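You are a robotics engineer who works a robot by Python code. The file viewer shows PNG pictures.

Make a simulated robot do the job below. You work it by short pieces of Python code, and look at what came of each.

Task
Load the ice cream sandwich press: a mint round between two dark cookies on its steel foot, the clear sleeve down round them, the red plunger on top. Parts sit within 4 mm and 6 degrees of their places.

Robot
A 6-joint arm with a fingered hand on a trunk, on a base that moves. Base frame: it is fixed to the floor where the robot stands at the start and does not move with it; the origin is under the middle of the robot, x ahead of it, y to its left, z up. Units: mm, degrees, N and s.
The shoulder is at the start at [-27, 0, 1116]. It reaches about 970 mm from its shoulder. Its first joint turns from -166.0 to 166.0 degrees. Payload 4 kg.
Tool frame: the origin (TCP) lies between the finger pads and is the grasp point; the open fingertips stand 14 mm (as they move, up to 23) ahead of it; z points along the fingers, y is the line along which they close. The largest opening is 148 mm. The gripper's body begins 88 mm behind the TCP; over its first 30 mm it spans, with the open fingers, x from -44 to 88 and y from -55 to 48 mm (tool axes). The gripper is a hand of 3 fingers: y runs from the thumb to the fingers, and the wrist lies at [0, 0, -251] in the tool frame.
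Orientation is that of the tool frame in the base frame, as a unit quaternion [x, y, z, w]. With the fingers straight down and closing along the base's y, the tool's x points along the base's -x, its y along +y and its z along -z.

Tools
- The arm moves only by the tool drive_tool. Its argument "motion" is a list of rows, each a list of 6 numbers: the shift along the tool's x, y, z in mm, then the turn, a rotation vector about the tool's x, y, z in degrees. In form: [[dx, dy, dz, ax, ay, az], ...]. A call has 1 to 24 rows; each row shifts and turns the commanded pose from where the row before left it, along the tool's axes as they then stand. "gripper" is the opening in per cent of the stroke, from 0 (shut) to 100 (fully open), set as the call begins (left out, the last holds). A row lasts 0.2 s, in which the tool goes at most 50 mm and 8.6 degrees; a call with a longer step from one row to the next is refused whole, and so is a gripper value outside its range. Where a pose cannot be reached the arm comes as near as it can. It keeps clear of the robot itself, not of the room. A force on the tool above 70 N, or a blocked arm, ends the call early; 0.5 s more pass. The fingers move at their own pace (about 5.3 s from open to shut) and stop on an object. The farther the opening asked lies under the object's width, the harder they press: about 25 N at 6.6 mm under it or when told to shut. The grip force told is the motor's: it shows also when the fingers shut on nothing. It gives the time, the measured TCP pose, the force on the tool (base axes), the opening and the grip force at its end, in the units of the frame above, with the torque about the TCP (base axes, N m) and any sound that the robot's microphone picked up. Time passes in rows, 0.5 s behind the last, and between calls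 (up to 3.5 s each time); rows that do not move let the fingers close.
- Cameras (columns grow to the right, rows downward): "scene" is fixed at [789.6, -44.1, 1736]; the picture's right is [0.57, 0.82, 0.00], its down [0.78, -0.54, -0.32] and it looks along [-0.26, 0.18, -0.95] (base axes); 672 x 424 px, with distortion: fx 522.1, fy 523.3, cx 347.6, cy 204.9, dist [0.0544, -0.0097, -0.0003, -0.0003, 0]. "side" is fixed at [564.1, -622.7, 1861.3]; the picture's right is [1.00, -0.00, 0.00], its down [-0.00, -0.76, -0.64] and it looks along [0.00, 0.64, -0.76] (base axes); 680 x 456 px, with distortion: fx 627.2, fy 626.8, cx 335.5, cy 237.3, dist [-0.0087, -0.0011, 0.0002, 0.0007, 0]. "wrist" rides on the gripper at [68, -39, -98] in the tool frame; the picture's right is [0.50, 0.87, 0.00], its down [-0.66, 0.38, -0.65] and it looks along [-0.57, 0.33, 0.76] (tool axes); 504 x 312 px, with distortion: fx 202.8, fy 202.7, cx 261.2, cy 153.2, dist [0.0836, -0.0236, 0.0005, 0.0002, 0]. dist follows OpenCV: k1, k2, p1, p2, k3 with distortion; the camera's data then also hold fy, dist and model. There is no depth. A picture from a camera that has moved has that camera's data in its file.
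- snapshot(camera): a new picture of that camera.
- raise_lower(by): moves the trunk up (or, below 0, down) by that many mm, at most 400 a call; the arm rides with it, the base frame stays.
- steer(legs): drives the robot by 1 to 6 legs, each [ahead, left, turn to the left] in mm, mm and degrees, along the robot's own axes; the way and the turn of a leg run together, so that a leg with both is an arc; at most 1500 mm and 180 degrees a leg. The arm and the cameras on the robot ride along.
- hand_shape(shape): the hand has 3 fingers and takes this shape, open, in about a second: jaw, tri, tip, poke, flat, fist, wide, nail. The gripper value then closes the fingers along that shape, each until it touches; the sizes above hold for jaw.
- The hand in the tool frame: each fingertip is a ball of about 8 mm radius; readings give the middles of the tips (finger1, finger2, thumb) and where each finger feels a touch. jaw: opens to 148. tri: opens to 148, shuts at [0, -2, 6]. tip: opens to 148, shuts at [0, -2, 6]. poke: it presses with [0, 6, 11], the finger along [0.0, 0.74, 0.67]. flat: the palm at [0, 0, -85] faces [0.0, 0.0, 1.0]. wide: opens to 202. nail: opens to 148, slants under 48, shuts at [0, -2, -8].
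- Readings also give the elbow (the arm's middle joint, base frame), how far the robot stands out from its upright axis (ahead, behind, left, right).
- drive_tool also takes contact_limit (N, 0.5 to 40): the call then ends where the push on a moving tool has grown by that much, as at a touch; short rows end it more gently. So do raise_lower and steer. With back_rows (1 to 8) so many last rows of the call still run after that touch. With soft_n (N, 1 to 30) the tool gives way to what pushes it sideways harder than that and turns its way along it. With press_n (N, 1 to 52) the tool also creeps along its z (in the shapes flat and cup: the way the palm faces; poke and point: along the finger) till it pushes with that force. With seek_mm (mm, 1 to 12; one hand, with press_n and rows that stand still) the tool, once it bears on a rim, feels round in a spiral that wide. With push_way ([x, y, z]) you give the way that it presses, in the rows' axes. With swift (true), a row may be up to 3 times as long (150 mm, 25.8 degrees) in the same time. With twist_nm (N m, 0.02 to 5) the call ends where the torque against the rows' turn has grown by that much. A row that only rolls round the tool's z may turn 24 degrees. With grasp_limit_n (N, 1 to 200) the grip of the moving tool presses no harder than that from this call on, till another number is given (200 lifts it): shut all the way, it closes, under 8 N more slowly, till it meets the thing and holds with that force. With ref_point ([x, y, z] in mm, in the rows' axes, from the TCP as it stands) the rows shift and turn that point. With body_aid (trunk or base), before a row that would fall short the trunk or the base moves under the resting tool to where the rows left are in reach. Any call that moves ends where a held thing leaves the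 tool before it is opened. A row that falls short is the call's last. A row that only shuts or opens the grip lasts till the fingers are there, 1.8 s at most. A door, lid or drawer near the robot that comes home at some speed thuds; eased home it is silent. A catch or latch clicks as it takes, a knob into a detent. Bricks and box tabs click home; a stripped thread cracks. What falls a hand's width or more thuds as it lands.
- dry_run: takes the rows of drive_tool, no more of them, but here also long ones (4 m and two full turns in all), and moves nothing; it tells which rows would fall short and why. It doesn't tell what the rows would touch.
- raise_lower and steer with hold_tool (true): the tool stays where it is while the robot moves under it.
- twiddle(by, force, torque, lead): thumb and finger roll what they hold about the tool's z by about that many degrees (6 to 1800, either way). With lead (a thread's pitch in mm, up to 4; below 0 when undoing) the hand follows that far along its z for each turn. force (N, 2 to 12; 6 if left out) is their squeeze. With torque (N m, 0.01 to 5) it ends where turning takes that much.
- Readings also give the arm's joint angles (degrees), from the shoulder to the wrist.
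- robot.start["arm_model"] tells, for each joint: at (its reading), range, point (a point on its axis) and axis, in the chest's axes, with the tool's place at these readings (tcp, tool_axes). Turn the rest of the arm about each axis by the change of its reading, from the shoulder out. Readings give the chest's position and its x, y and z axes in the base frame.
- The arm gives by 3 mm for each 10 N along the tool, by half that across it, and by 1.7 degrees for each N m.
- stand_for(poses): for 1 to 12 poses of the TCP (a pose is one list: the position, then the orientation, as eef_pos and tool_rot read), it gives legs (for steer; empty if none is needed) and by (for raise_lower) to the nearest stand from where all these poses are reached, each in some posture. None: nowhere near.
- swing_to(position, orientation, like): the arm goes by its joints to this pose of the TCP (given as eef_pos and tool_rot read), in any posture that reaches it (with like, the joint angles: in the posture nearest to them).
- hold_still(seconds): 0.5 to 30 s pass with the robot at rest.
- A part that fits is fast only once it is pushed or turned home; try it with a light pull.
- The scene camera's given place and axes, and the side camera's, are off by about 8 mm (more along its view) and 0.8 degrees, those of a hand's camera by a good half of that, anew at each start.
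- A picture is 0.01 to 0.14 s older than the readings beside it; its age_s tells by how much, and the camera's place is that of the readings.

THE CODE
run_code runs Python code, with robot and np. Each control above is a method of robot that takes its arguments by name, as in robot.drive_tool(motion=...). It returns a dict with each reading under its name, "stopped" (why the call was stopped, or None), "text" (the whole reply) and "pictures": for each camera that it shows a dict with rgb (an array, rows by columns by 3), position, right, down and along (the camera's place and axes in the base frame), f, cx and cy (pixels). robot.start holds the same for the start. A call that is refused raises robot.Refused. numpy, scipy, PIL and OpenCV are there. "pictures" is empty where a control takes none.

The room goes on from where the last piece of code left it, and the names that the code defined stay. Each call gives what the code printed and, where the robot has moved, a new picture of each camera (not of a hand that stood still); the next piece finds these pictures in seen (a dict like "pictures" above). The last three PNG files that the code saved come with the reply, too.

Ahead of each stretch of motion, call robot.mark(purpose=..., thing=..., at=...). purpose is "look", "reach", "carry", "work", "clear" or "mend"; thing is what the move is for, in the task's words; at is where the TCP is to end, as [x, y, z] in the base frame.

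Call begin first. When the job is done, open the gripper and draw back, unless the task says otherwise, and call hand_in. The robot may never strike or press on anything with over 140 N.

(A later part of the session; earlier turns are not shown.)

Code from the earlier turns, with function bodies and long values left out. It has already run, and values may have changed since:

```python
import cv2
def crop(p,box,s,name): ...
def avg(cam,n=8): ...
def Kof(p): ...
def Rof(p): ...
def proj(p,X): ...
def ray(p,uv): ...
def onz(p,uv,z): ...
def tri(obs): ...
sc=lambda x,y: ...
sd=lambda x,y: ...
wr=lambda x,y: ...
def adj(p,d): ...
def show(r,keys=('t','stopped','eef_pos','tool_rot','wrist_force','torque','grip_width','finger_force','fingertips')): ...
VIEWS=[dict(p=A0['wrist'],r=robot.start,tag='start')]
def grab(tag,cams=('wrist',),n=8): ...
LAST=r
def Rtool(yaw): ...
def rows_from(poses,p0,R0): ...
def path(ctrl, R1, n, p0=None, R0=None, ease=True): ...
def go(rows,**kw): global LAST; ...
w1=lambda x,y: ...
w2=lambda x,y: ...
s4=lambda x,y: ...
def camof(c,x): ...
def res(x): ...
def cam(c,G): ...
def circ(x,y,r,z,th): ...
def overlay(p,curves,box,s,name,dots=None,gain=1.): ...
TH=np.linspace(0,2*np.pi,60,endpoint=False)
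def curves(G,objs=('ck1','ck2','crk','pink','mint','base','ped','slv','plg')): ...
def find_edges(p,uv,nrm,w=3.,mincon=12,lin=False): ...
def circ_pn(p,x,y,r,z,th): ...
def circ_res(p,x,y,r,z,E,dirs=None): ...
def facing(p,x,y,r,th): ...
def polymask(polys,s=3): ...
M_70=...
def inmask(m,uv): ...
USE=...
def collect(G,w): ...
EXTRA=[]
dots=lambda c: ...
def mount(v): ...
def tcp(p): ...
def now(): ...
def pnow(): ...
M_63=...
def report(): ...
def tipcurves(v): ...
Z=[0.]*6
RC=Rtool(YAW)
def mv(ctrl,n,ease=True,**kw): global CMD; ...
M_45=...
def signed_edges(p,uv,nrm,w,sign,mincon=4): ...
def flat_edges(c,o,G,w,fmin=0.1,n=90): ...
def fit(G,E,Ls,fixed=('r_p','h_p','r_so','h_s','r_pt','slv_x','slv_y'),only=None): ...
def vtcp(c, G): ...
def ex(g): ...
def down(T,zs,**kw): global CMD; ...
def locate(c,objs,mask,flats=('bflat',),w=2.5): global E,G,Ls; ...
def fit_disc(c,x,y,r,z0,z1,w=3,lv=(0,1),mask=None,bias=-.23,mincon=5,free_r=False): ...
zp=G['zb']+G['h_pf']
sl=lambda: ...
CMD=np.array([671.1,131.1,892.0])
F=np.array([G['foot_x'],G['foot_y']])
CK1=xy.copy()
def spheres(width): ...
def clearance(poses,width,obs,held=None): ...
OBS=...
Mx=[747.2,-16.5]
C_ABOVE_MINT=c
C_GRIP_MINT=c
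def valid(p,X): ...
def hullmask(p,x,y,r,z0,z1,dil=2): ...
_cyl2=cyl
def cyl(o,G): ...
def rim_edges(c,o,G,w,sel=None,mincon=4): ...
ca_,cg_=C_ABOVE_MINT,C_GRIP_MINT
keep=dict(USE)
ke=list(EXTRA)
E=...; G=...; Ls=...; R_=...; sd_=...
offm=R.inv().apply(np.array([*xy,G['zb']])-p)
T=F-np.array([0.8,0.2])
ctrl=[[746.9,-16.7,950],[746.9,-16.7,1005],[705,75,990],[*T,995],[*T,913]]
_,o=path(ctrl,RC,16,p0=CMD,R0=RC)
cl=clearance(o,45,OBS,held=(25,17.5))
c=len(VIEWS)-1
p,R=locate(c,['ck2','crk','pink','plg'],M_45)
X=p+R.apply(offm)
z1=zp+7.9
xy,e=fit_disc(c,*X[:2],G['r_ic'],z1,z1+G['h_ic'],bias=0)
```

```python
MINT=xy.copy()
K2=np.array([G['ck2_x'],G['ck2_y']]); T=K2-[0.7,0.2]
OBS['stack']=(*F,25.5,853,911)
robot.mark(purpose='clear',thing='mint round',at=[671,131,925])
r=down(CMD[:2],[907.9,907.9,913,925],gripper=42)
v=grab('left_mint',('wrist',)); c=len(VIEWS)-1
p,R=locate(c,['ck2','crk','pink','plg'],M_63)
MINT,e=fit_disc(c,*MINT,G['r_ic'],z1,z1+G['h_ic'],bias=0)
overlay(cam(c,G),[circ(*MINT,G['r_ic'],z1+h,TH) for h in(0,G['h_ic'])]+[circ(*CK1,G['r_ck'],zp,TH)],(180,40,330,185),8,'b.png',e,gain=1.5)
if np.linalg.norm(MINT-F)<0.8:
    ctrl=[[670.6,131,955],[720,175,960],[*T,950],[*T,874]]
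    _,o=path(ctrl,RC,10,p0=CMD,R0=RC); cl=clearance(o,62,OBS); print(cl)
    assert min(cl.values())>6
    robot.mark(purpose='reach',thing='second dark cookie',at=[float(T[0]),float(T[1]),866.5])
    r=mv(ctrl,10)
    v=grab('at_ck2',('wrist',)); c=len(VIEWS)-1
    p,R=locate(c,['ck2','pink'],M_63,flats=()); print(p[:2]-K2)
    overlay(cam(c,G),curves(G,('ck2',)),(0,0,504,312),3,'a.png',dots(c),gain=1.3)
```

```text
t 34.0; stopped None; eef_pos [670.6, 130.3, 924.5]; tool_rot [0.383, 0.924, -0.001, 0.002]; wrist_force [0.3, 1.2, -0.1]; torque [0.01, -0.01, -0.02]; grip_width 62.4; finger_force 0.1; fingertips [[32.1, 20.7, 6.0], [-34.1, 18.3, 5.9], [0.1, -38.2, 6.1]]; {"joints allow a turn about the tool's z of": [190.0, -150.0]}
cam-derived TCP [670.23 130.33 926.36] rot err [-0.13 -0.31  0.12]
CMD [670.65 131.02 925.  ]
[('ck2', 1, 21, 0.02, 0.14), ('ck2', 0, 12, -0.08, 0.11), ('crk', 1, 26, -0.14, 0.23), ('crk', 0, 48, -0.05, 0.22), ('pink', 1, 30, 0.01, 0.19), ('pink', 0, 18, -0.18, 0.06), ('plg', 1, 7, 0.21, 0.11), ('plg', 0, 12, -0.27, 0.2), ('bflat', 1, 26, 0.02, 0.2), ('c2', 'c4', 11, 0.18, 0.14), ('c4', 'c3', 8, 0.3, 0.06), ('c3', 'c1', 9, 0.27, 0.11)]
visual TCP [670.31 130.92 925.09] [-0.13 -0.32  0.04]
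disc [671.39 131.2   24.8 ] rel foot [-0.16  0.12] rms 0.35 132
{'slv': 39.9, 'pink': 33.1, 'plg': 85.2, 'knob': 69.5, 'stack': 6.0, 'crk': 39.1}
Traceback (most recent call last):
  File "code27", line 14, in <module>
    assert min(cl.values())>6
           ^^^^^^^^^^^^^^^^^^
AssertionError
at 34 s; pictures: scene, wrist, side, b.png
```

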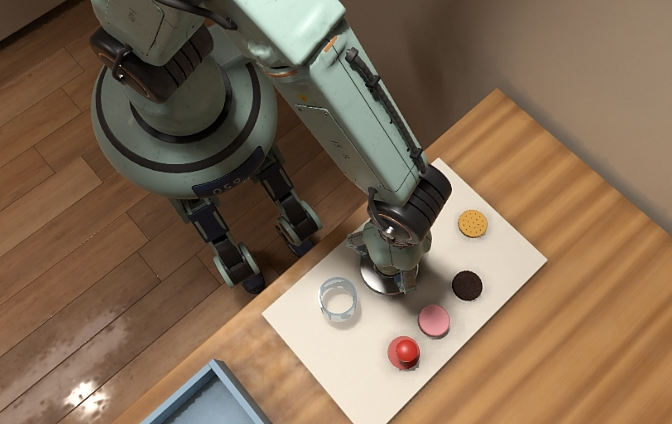

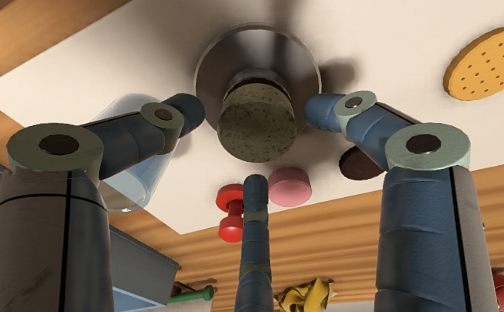

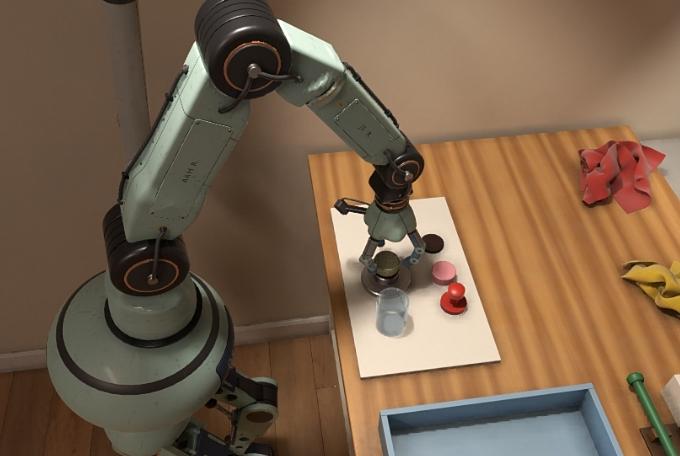

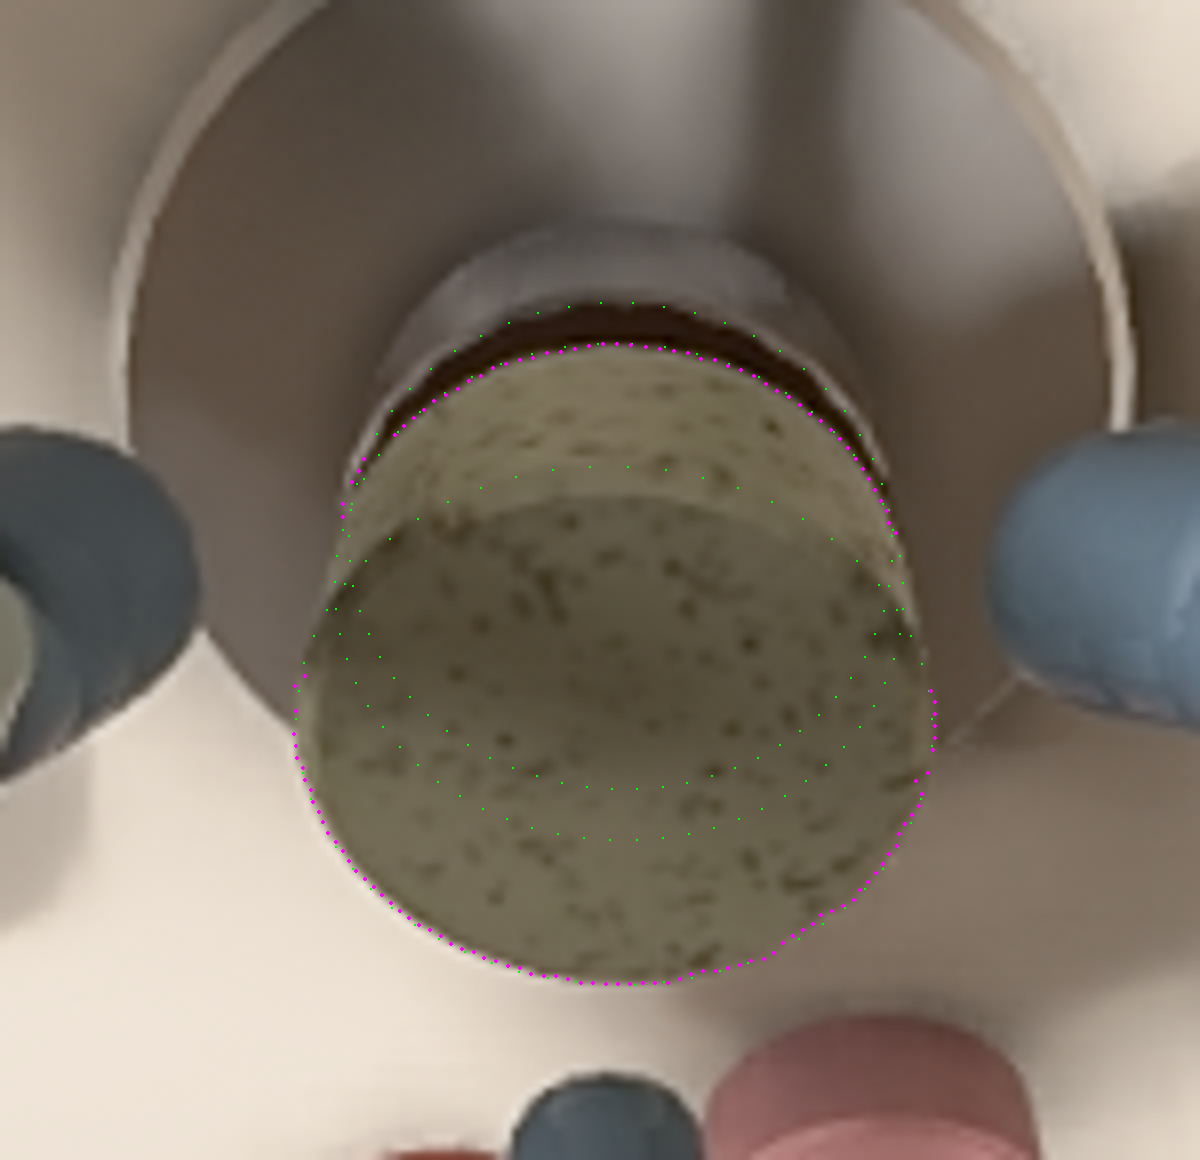

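```python
ctrl=[[670.6,131,975],[725,180,960],[*T,950],[*T,874]]
_,o=path(ctrl,RC,11,p0=CMD,R0=RC); cl=clearance(o,62,OBS); print(cl); print(np.round([a[0] for a in o]))
assert min(cl.values())>6
robot.mark(purpose='reach',thing='second dark cookie',at=[float(T[0]),float(T[1]),866.5])
r=mv(ctrl,11)
v=grab('at_ck2',('wrist',)); c=len(VIEWS)-1
p,R=locate(c,['ck2','pink'],M_63,flats=()); print(p[:2]-K2)
overlay(cam(c,G),curves(G,('ck2',)),(0,0,504,312),3,'a.png',dots(c),gain=1.3)
```

```text
{'slv': 39.9, 'pink': 33.1, 'plg': 85.2, 'knob': 69.5, 'stack': 6.0, 'crk': 39.1}
[[671. 132. 934.]
 [677. 137. 947.]
 [689. 148. 955.]
 [706. 162. 957.]
 [723. 177. 954.]
 [740. 192. 945.]
 [755. 204. 932.]
 [766. 213. 915.]
 [771. 217. 898.]
 [773. 219. 883.]
 [773. 219. 874.]]
Traceback (most recent call last):
  File "code28", line 4, in <module>
    assert min(cl.values())>6
           ^^^^^^^^^^^^^^^^^^
AssertionError
at 34 s; pictures: none, as the robot has not moved
```

```python
_c=CMD.copy(); CMD=o[0][0].copy(); cl=clearance(o[1:],62,OBS); CMD=_c; print(cl)
assert min(cl.values())>9
robot.mark(purpose='reach',thing='second dark cookie',at=[float(T[0]),float(T[1]),866.5])
r=mv(ctrl,11)
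v=grab('at_ck2',('wrist',)); c=len(VIEWS)-1
overlay(cam(c,G),curves(G,('ck2',)),(0,0,504,312),3,'a.png',gain=1.3)
p,R=locate(c,['ck2','pink'],M_63,flats=()); print(p[:2]-K2)
overlay(cam(c,G),curves(G,('ck2',)),(0,0,504,312),3,'a.png',dots(c),gain=1.3)
```

```text
{'slv': 41.7, 'pink': 33.1, 'plg': 91.6, 'knob': 74.1, 'stack': 12.7, 'crk': 39.1}
t 36.6; stopped None; eef_pos [772.3, 218.3, 874.0]; tool_rot [0.383, 0.924, -0.002, 0.001]; wrist_force [0.2, 0.4, 0.5]; torque [-0.03, 0.0, 0.0]; grip_width 62.4; finger_force 0.0; fingertips [[32.1, 20.7, 6.0], [-34.1, 18.3, 5.9], [0.1, -38.2, 6.1]]; {"joints allow a turn about the tool's z of": [190.0, -150.0]}
cam-derived TCP [772.4  219.35 872.29] rot err [-0.19 -0.24  0.06]
CMD [773.16 218.93 874.  ]
[('ck2', 1, 67, -0.01, 0.22), ('ck2', 0, 39, -0.06, 0.3), ('pink', 1, 54, 0.1, 0.15), ('pink', 0, 12, -0.26, 0.46), ('c2', 'c4', 16, 0.05, 0.12)]
visual TCP [773.01 219.5  873.34] [-0.16 -0.31  0.1 ]
[-0.84656714  0.3615945 ]
at 37 s; pictures: scene, wrist, side, a.png
```

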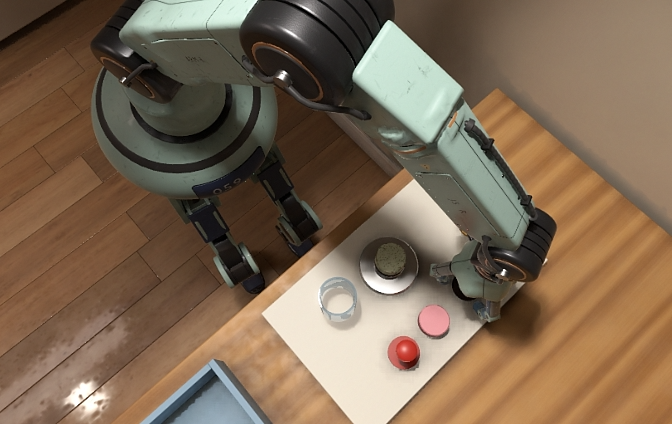

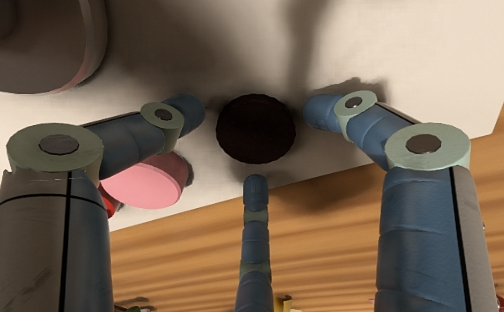

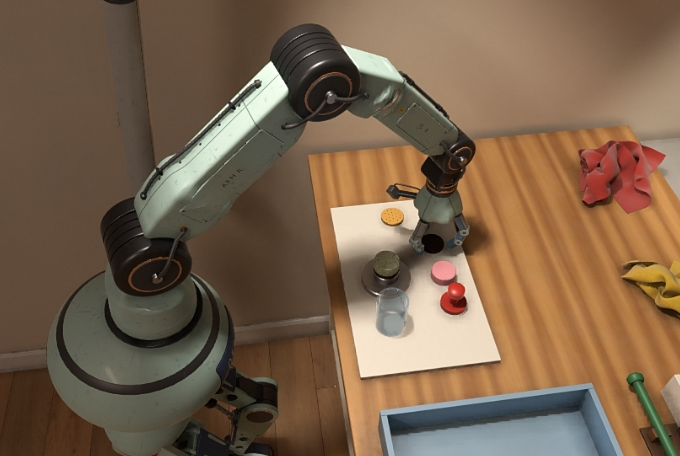

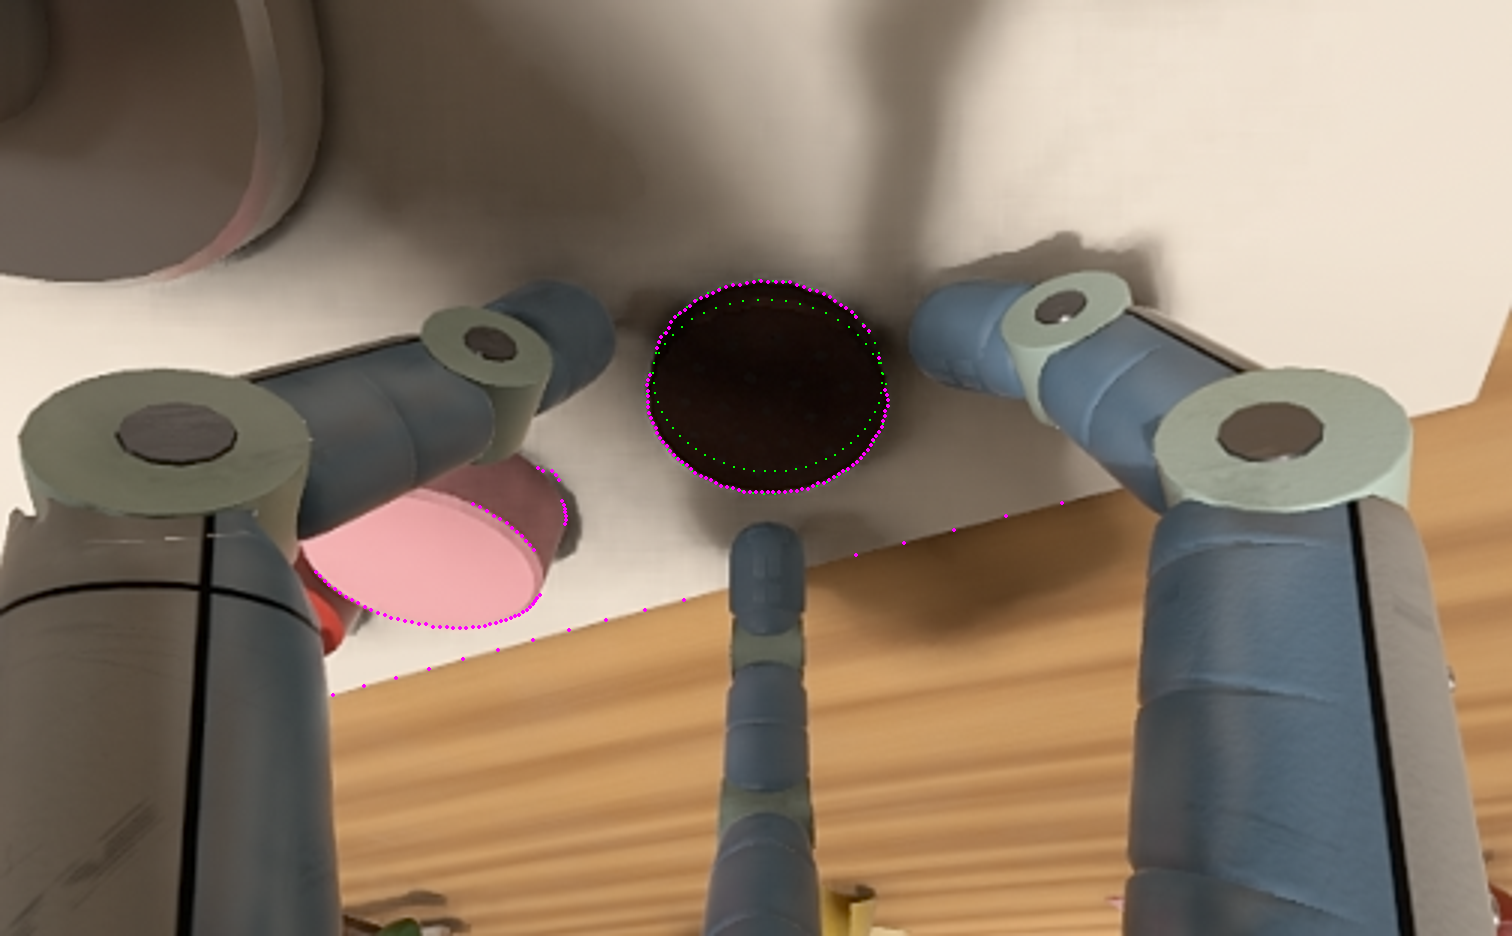

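```python
r=down(CMD[:2]+[.2,-.3],[871,868.5,866.8,865.6,864.9],gripper=37,contact_limit=8)
print(LAST.get('touch'))
r=go([Z,Z,Z],gripper=0,grasp_limit_n=5)
v=grab('grip_ck2',('wrist',)); c=len(VIEWS)-1
p,R=locate(c,['pink'],M_45,flats=())
xy,e=fit_disc(c,*K2,G['r_ck'],G['zb'],G['zb']+G['h_ck'])
off2=R.inv().apply(np.array([*xy,G['zb']])-p); print('off',off2,RC.apply(off2))
overlay(cam(c,G),[circ(*xy,G['r_ck'],G['zb']+h,TH) for h in(0,G['h_ck'])],(180,70,330,200),8,'a.png',e,gain=1.8)
overlay(cam(5,G),[],(180,70,330,200),8,'b.png',gain=1.8)
```

```text
t 38.1; stopped None; eef_pos [773.5, 218.1, 866.6]; tool_rot [0.383, 0.924, 0.0, 0.001]; wrist_force [-0.2, -1.1, 4.8]; torque [0.07, -0.02, -0.02]; grip_width 54.2; finger_force 0.1; fingertips [[29.6, 16.8, 6.8], [-30.1, 17.8, 6.0], [0.4, -35.1, 6.0]]; {'touch': [[28.8, 15.3, 14.4], [-30.0, 17.2, 15.5], [3.2, -37.7, 14.8]], "joints allow a turn about the tool's z of": [190.0, -150.0]}
cam-derived TCP [772.6  219.21 867.08] rot err [-0.12 -0.25  0.01]
CMD [773.36 218.63 864.9 ]
[[28.8, 15.3, 14.4], [-30.0, 17.2, 15.5], [3.2, -37.7, 14.8]]
t 39.5; stopped None; eef_pos [773.7, 218.3, 866.5]; tool_rot [0.382, 0.924, 0.001, 0.003]; wrist_force [0.4, 1.2, 4.8]; torque [0.03, 0.02, 0.01]; grip_width 47.0; finger_force 5.1; fingertips [[26.3, 15.7, 5.0], [-26.0, 14.6, 5.8], [-0.3, -31.3, 6.1]]; {'mean force': [0.36, -0.38, 5.04], 'touch': [[22.8, 13.1, 9.8], [-21.9, 12.7, 8.7], [0.8, -26.3, 8.0]], "joints allow a turn about the tool's z of": [190.0, -150.0]}
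[('pink', 1, 40, 0.1, 0.16), ('pink', 0, 7, -0.23, 0.14), ('c2', 'c4', 14, 0.09, 0.08)]
visual TCP [773.55 219.35 866.61] [-0.1  -0.32  0.05]
disc [773.08 219.01  24.67] rel foot [101.53  87.93] rms 0.22 78
off [ 0.16273637 -0.6137011  13.38225958] [ -0.5490242   -0.31888022 -13.38225958]
at 40 s; pictures: scene, wrist, side, a.png, b.png
```

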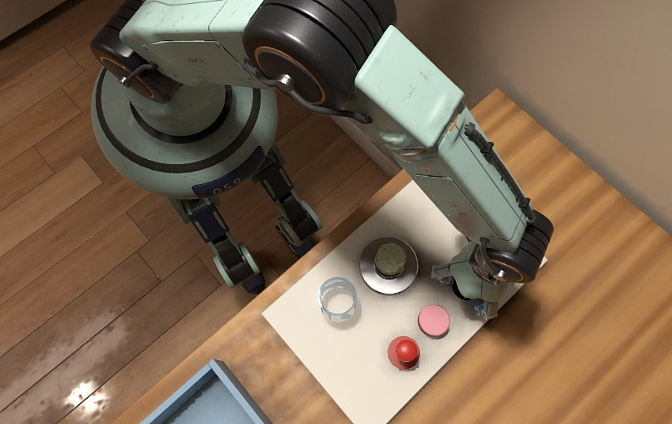

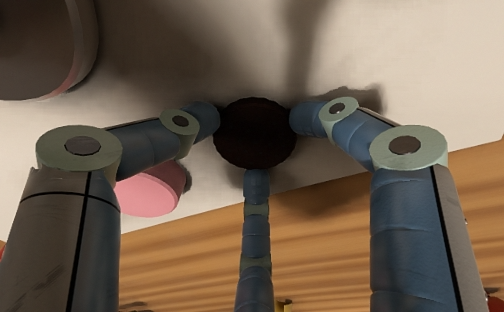

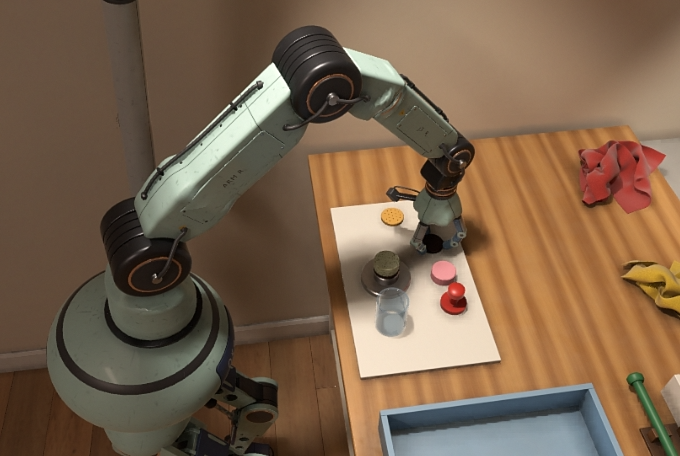

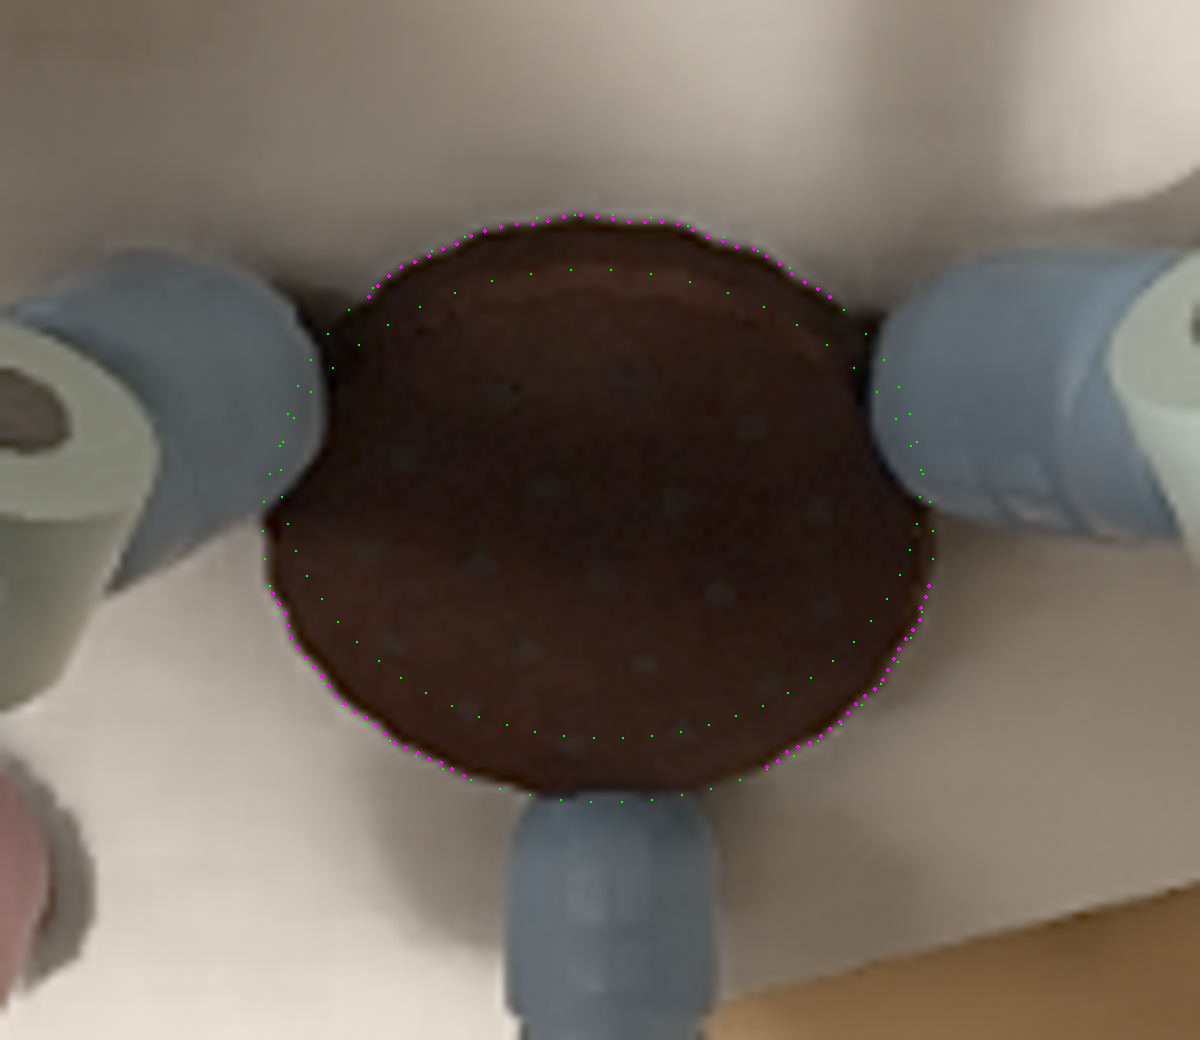

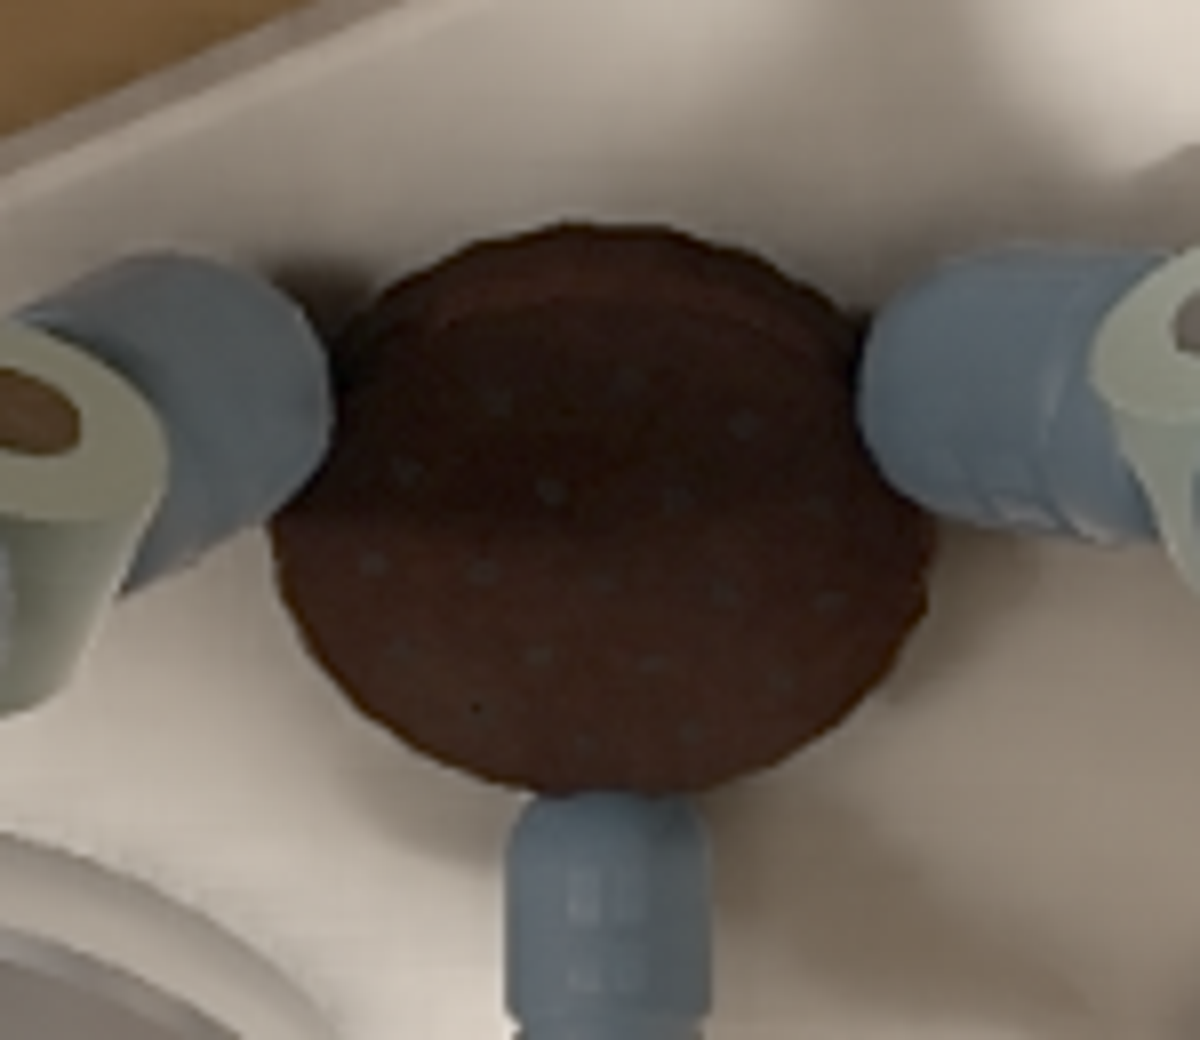

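```python
T=F-np.array([0.1,-0.3])
ctrl=[[773.4,218.6,940],[735,185,965],[*T,975],[*T,950],[*T,927.5]]
_,o=path(ctrl,RC,11,p0=CMD+[0,0,3],R0=RC); o=[(CMD+[0,0,3],RC)]+o+[(np.array([*T,924.8]),RC)]
print(np.round([a[0] for a in o],1)); cl=clearance(o[:-2],46,OBS,held=(25,14.5)); print(cl)
assert min(cl.values())>7
robot.mark(purpose='carry',thing='second dark cookie',at=[float(T[0]),float(T[1]),924.6])
r=go(rows_from(o,CMD,RC),grasp_limit_n=4); CMD=o[-1][0].copy()
v=grab('set_ck2',('wrist','side')); c=len(VIEWS)-1
p,R=locate(c,['crk','pink','plg'],M_45); X=p+R.apply(off2); print('bottom',X,X[:2]-F)
z2=z1+20.2
xy,e=fit_disc(c,*F,G['r_ck'],z2,z2+G['h_ck'],lv=(1,))
xy,e=fit_disc(c,*F,G['r_ck'],z2,z2+G['h_ck'])
overlay(cam(c,G),[circ(*xy,G['r_ck'],z2+h,TH) for h in(0,G['h_ck'])]+[circ(*MINT,G['r_ic'],z1,TH),circ(*CK1,G['r_ck'],zp,TH)],(180,40,330,185),8,'a.png',e,gain=1.8)
```

```text
[[773.4 218.6 867.9]
 [773.1 218.4 877.5]
 [771.3 216.8 892.4]
 [766.2 212.4 910.4]
 [756.3 203.8 928.3]
 [741.9 191.4 943. ]
 [724.8 176.8 953.1]
 [707.  161.5 958.3]
 [690.  147.1 958. ]
 [676.8 135.9 950.4]
 [671.8 131.7 937.1]
 [671.5 131.4 927.5]
 [671.5 131.4 924.8]]
{'slv': 44.9, 'slv_held': 51.6, 'pink': 32.6, 'pink_held': 32.7, 'plg': 96.7, 'plg_held': 102.9, 'knob': 81.8, 'knob_held': 96.8, 'stack': 11.7, 'stack_held': 11.6, 'crk': 41.5, 'crk_held': 60.0}
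t 42.5; stopped None; eef_pos [672.1, 131.7, 926.2]; tool_rot [0.382, 0.924, 0.0, 0.003]; wrist_force [-0.4, 0.3, 3.5]; torque [-0.02, 0.01, 0.0]; grip_width 48.4; finger_force 3.9; fingertips [[26.3, 15.7, 5.0], [-27.0, 15.0, 4.4], [-0.3, -31.3, 6.1]]; {'touch': [[20.8, 13.0, 5.8], [-20.7, 12.3, 5.8], [0.9, -25.4, 5.9]], "joints allow a turn about the tool's z of": [190.0, -150.0]}
[('crk', 1, 26, -0.08, 0.24), ('crk', 0, 48, -0.09, 0.23), ('pink', 1, 30, -0.03, 0.13), ('pink', 0, 16, -0.15, 0.28), ('plg', 1, 7, 0.26, 0.16), ('plg', 0, 11, -0.4, 0.2), ('bflat', 1, 26, -0.01, 0.12), ('c2', 'c4', 13, 0.24, 0.11), ('c4', 'c3', 11, 0.24, 0.17), ('c3', 'c1', 9, 0.26, 0.07)]
visual TCP [671.63 130.83 926.43] [-0.22 -0.29  0.05]
bottom [671.15073501 130.463043   913.04503411] [-0.4035404  -0.60946753]
disc [674.78 129.47  24.67] rel foot [ 3.22 -1.61] rms 0.38 36
disc [673.26 130.69  24.67] rel foot [ 1.71 -0.38] rms 0.51 50
at 42 s; pictures: scene, wrist, side, a.png
```

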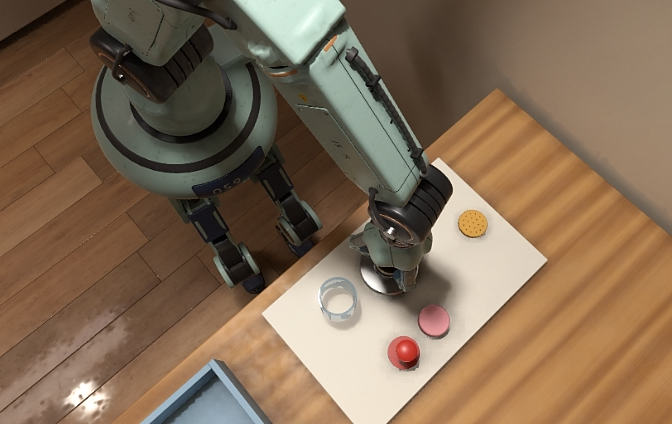

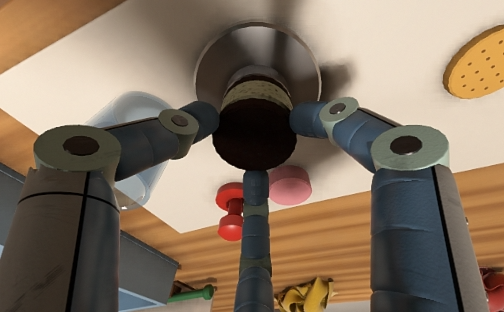

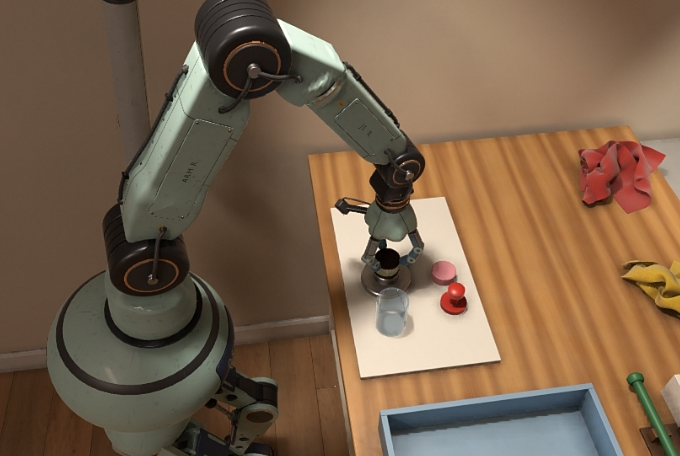

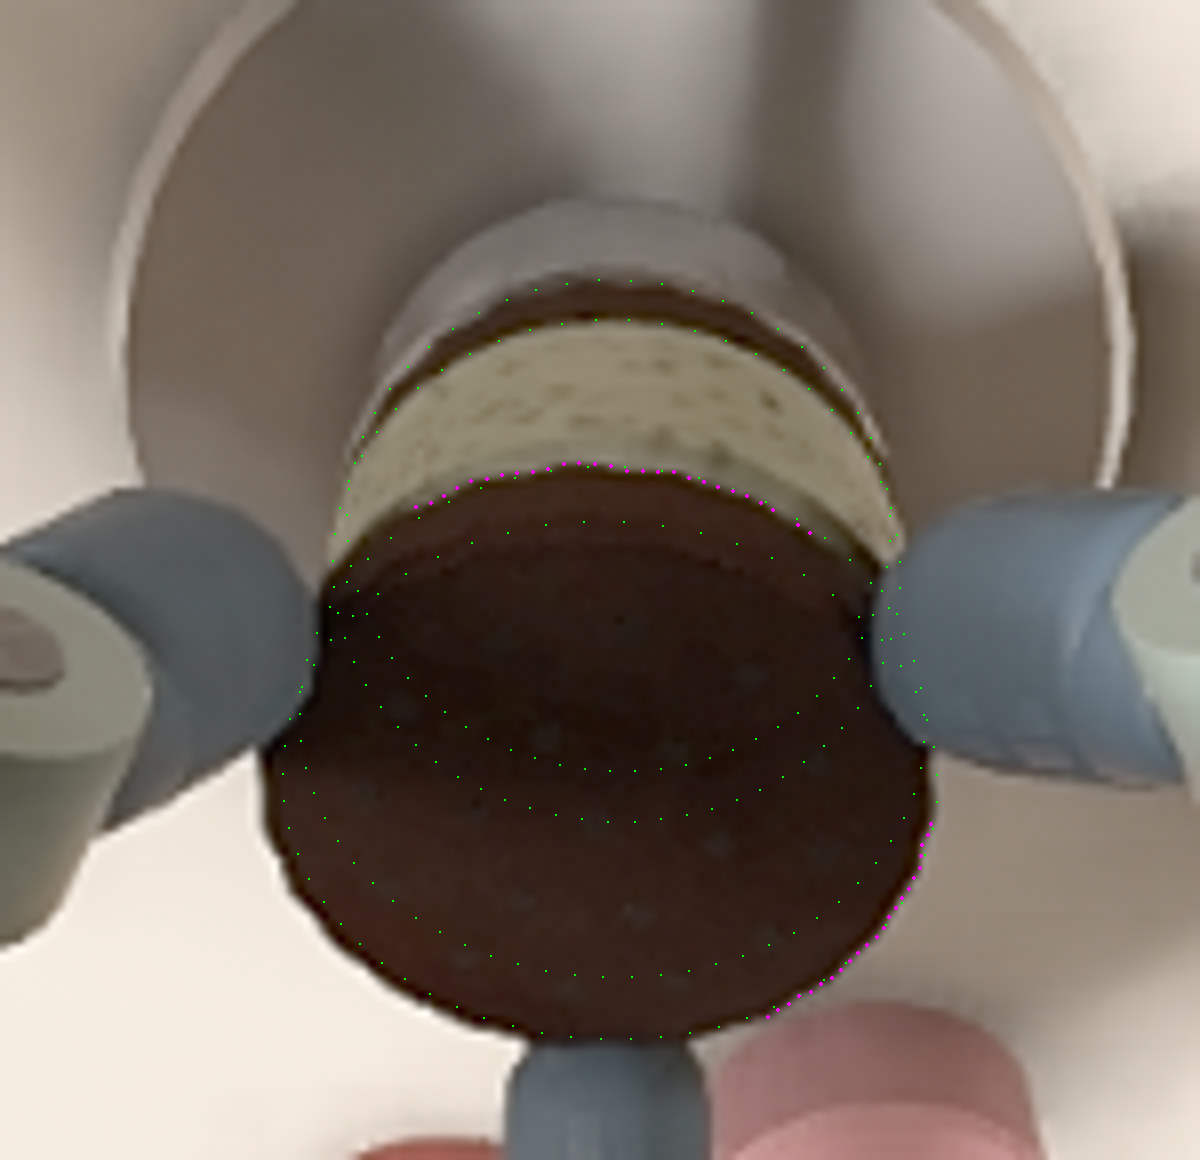

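```python
for zz in(912,913,914):
    xy,e=fit_disc(c,*X[:2],G['r_ck'],zz,zz+G['h_ck'],free_r=True)
xy,e=fit_disc(c-1,*K2,G['r_ck'],G['zb'],G['zb']+G['h_ck'],free_r=True)
z2=913.
xy,e=fit_disc(c,*X[:2],G['r_ck'],z2,z2+G['h_ck'])
m2,e2=fit_disc(c,*MINT,G['r_ic'],z1,z1+20,lv=(0,),bias=0,w=1.5)
overlay(cam(c,G),[circ(*xy,G['r_ck'],z2+h,TH) for h in(0,G['h_ck'])],(180,40,330,185),8,'a.png',np.r_[e,e2],gain=1.8)
overlay(cam((c,'side'),G),[circ(*F,G['r_ck'],z,TH) for z in(z2+7.7,)],(355,230,420,295),16,'b.png',gain=1.5)
```

```text
disc [672.71 129.8   25.2 ] rel foot [ 1.15 -1.27] rms 0.32 76
disc [671.97 130.06  24.92] rel foot [ 0.42 -1.01] rms 0.32 77
disc [671.25 130.3   24.66] rel foot [-0.31 -0.77] rms 0.32 77
disc [773.06 219.01  24.6 ] rel foot [101.51  87.94] rms 0.22 78
disc [671.89 130.21  24.67] rel foot [ 0.34 -0.87] rms 0.29 76
disc [671.55 131.2   24.8 ] rel foot [-0.01  0.13] rms 0.17 48
at 42 s; pictures: a.png, b.png
```

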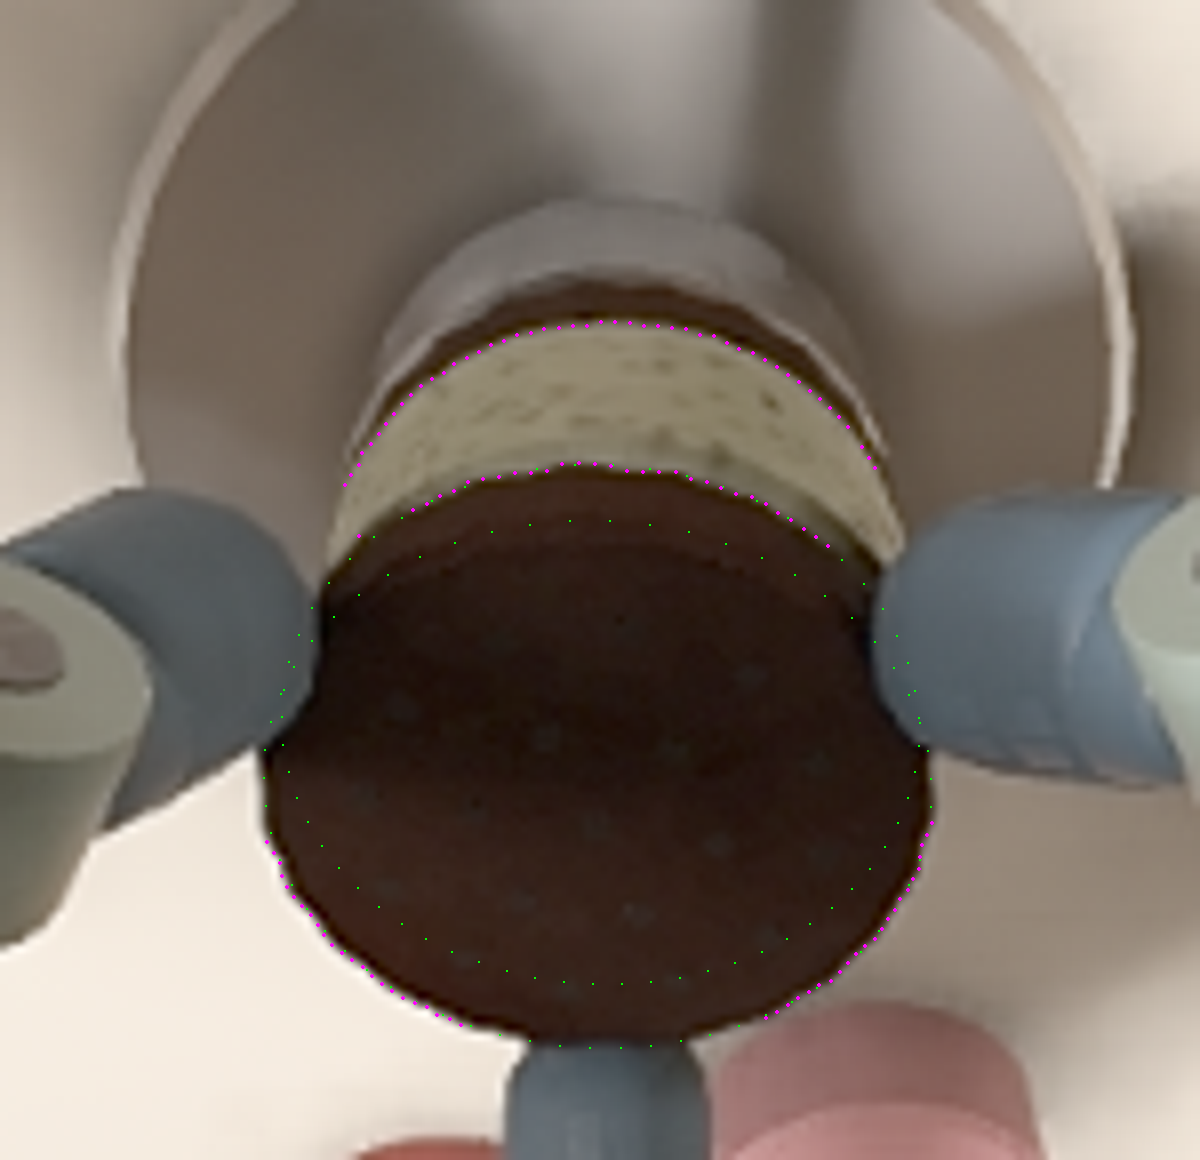

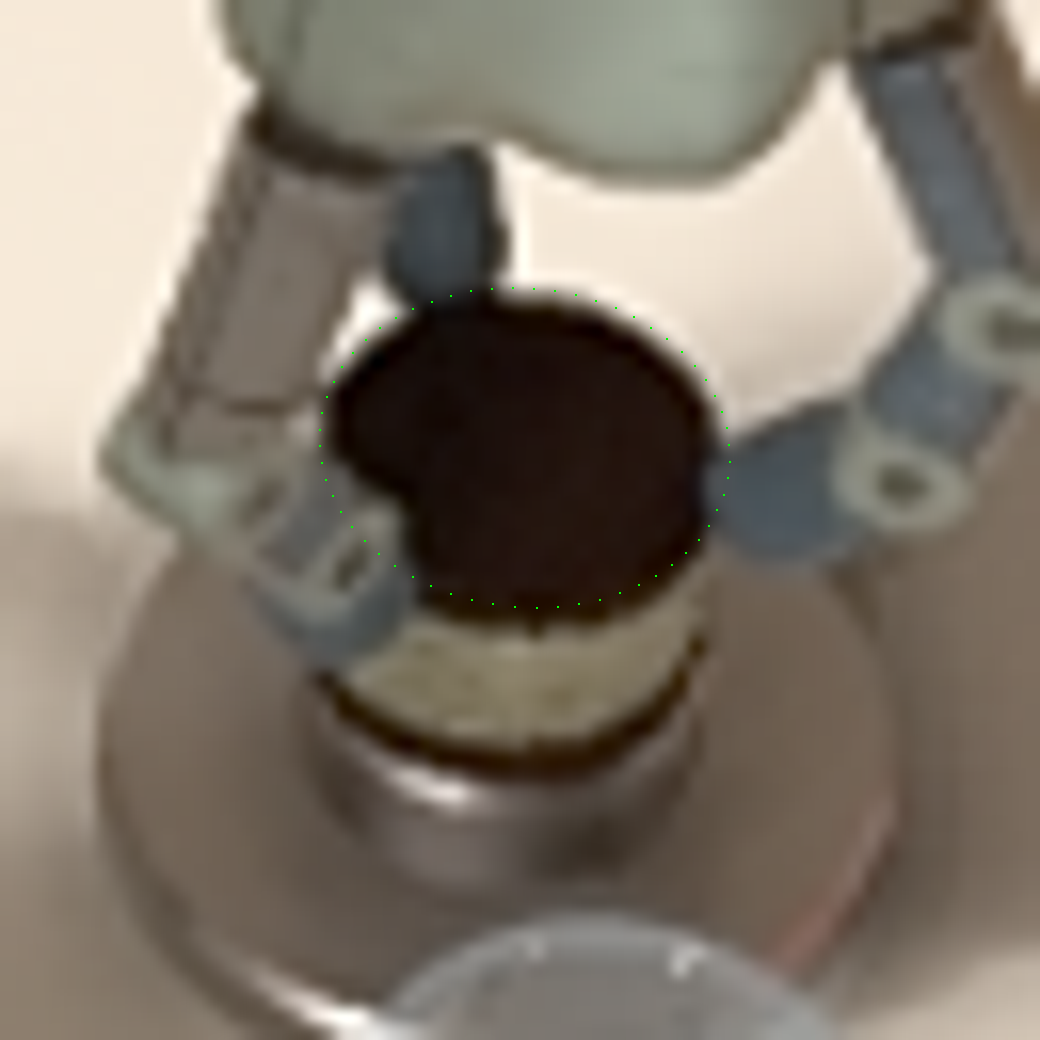

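```python
o=[(np.array([CMD[0],CMD[1],927.2]),RC),(np.array([CMD[0]+.5,CMD[1]+.35,927.2]),RC),(np.array([CMD[0]+.5,CMD[1]+.35,926.4]),RC)]
r=go(rows_from(o,CMD,RC)); CMD=o[-1][0].copy()
v=grab('set_ck2b',('wrist','side')); c=len(VIEWS)-1
p,R=locate(c,['crk','pink','plg'],M_45)
for zz in(913,914):
    xy,e=fit_disc(c,*F,G['r_ck'],zz,zz+G['h_ck'],free_r=True)
z2=913.8
xy,e=fit_disc(c,*F,G['r_ck'],z2,z2+G['h_ck'])
m2,e2=fit_disc(c,*MINT,G['r_ic'],z1,z1+20,lv=(0,),bias=0,w=1.5)
overlay(cam(c,G),[circ(*xy,G['r_ck'],z2+h,TH) for h in(0,G['h_ck'])]+[circ(*CK1,G['r_ck'],zp,TH)],(180,40,330,185),8,'a.png',np.r_[e,e2],gain=1.8)
```

```text
t 43.3; stopped None; eef_pos [671.7, 132.0, 927.3]; tool_rot [0.383, 0.924, -0.001, 0.002]; wrist_force [-0.9, 0.6, 2.8]; torque [0.04, -0.02, -0.01]; grip_width 48.3; finger_force 4.3; fingertips [[26.5, 15.3, 4.9], [-27.0, 15.0, 4.4], [-0.3, -31.3, 6.1]]; {'touch': [[21.5, 13.0, 6.5], [-20.4, 12.8, 5.7], [-0.7, -24.9, 5.6]], "joints allow a turn about the tool's z of": [190.0, -150.0]}
[('crk', 1, 26, -0.12, 0.23), ('crk', 0, 49, -0.09, 0.26), ('pink', 1, 31, -0.03, 0.12), ('pink', 0, 16, -0.13, 0.26), ('plg', 1, 6, 0.38, 0.1), ('plg', 0, 11, -0.19, 0.23), ('bflat', 1, 28, 0.07, 0.31), ('c2', 'c4', 12, 0.23, 0.12), ('c4', 'c3', 10, 0.24, 0.19), ('c3', 'c1', 9, 0.24, 0.09)]
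visual TCP [672.18 131.46 926.75] [-0.17 -0.31  0.01]
disc [672.39 130.78  24.92] rel foot [ 0.83 -0.29] rms 0.2 76
disc [671.65 131.03  24.65] rel foot [ 0.1  -0.04] rms 0.2 76
disc [671.8  130.99  24.67] rel foot [ 0.24 -0.08] rms 0.21 77
disc [671.38 131.2   24.8 ] rel foot [-0.18  0.12] rms 0.26 50
at 43 s; pictures: scene, wrist, side, a.png
```

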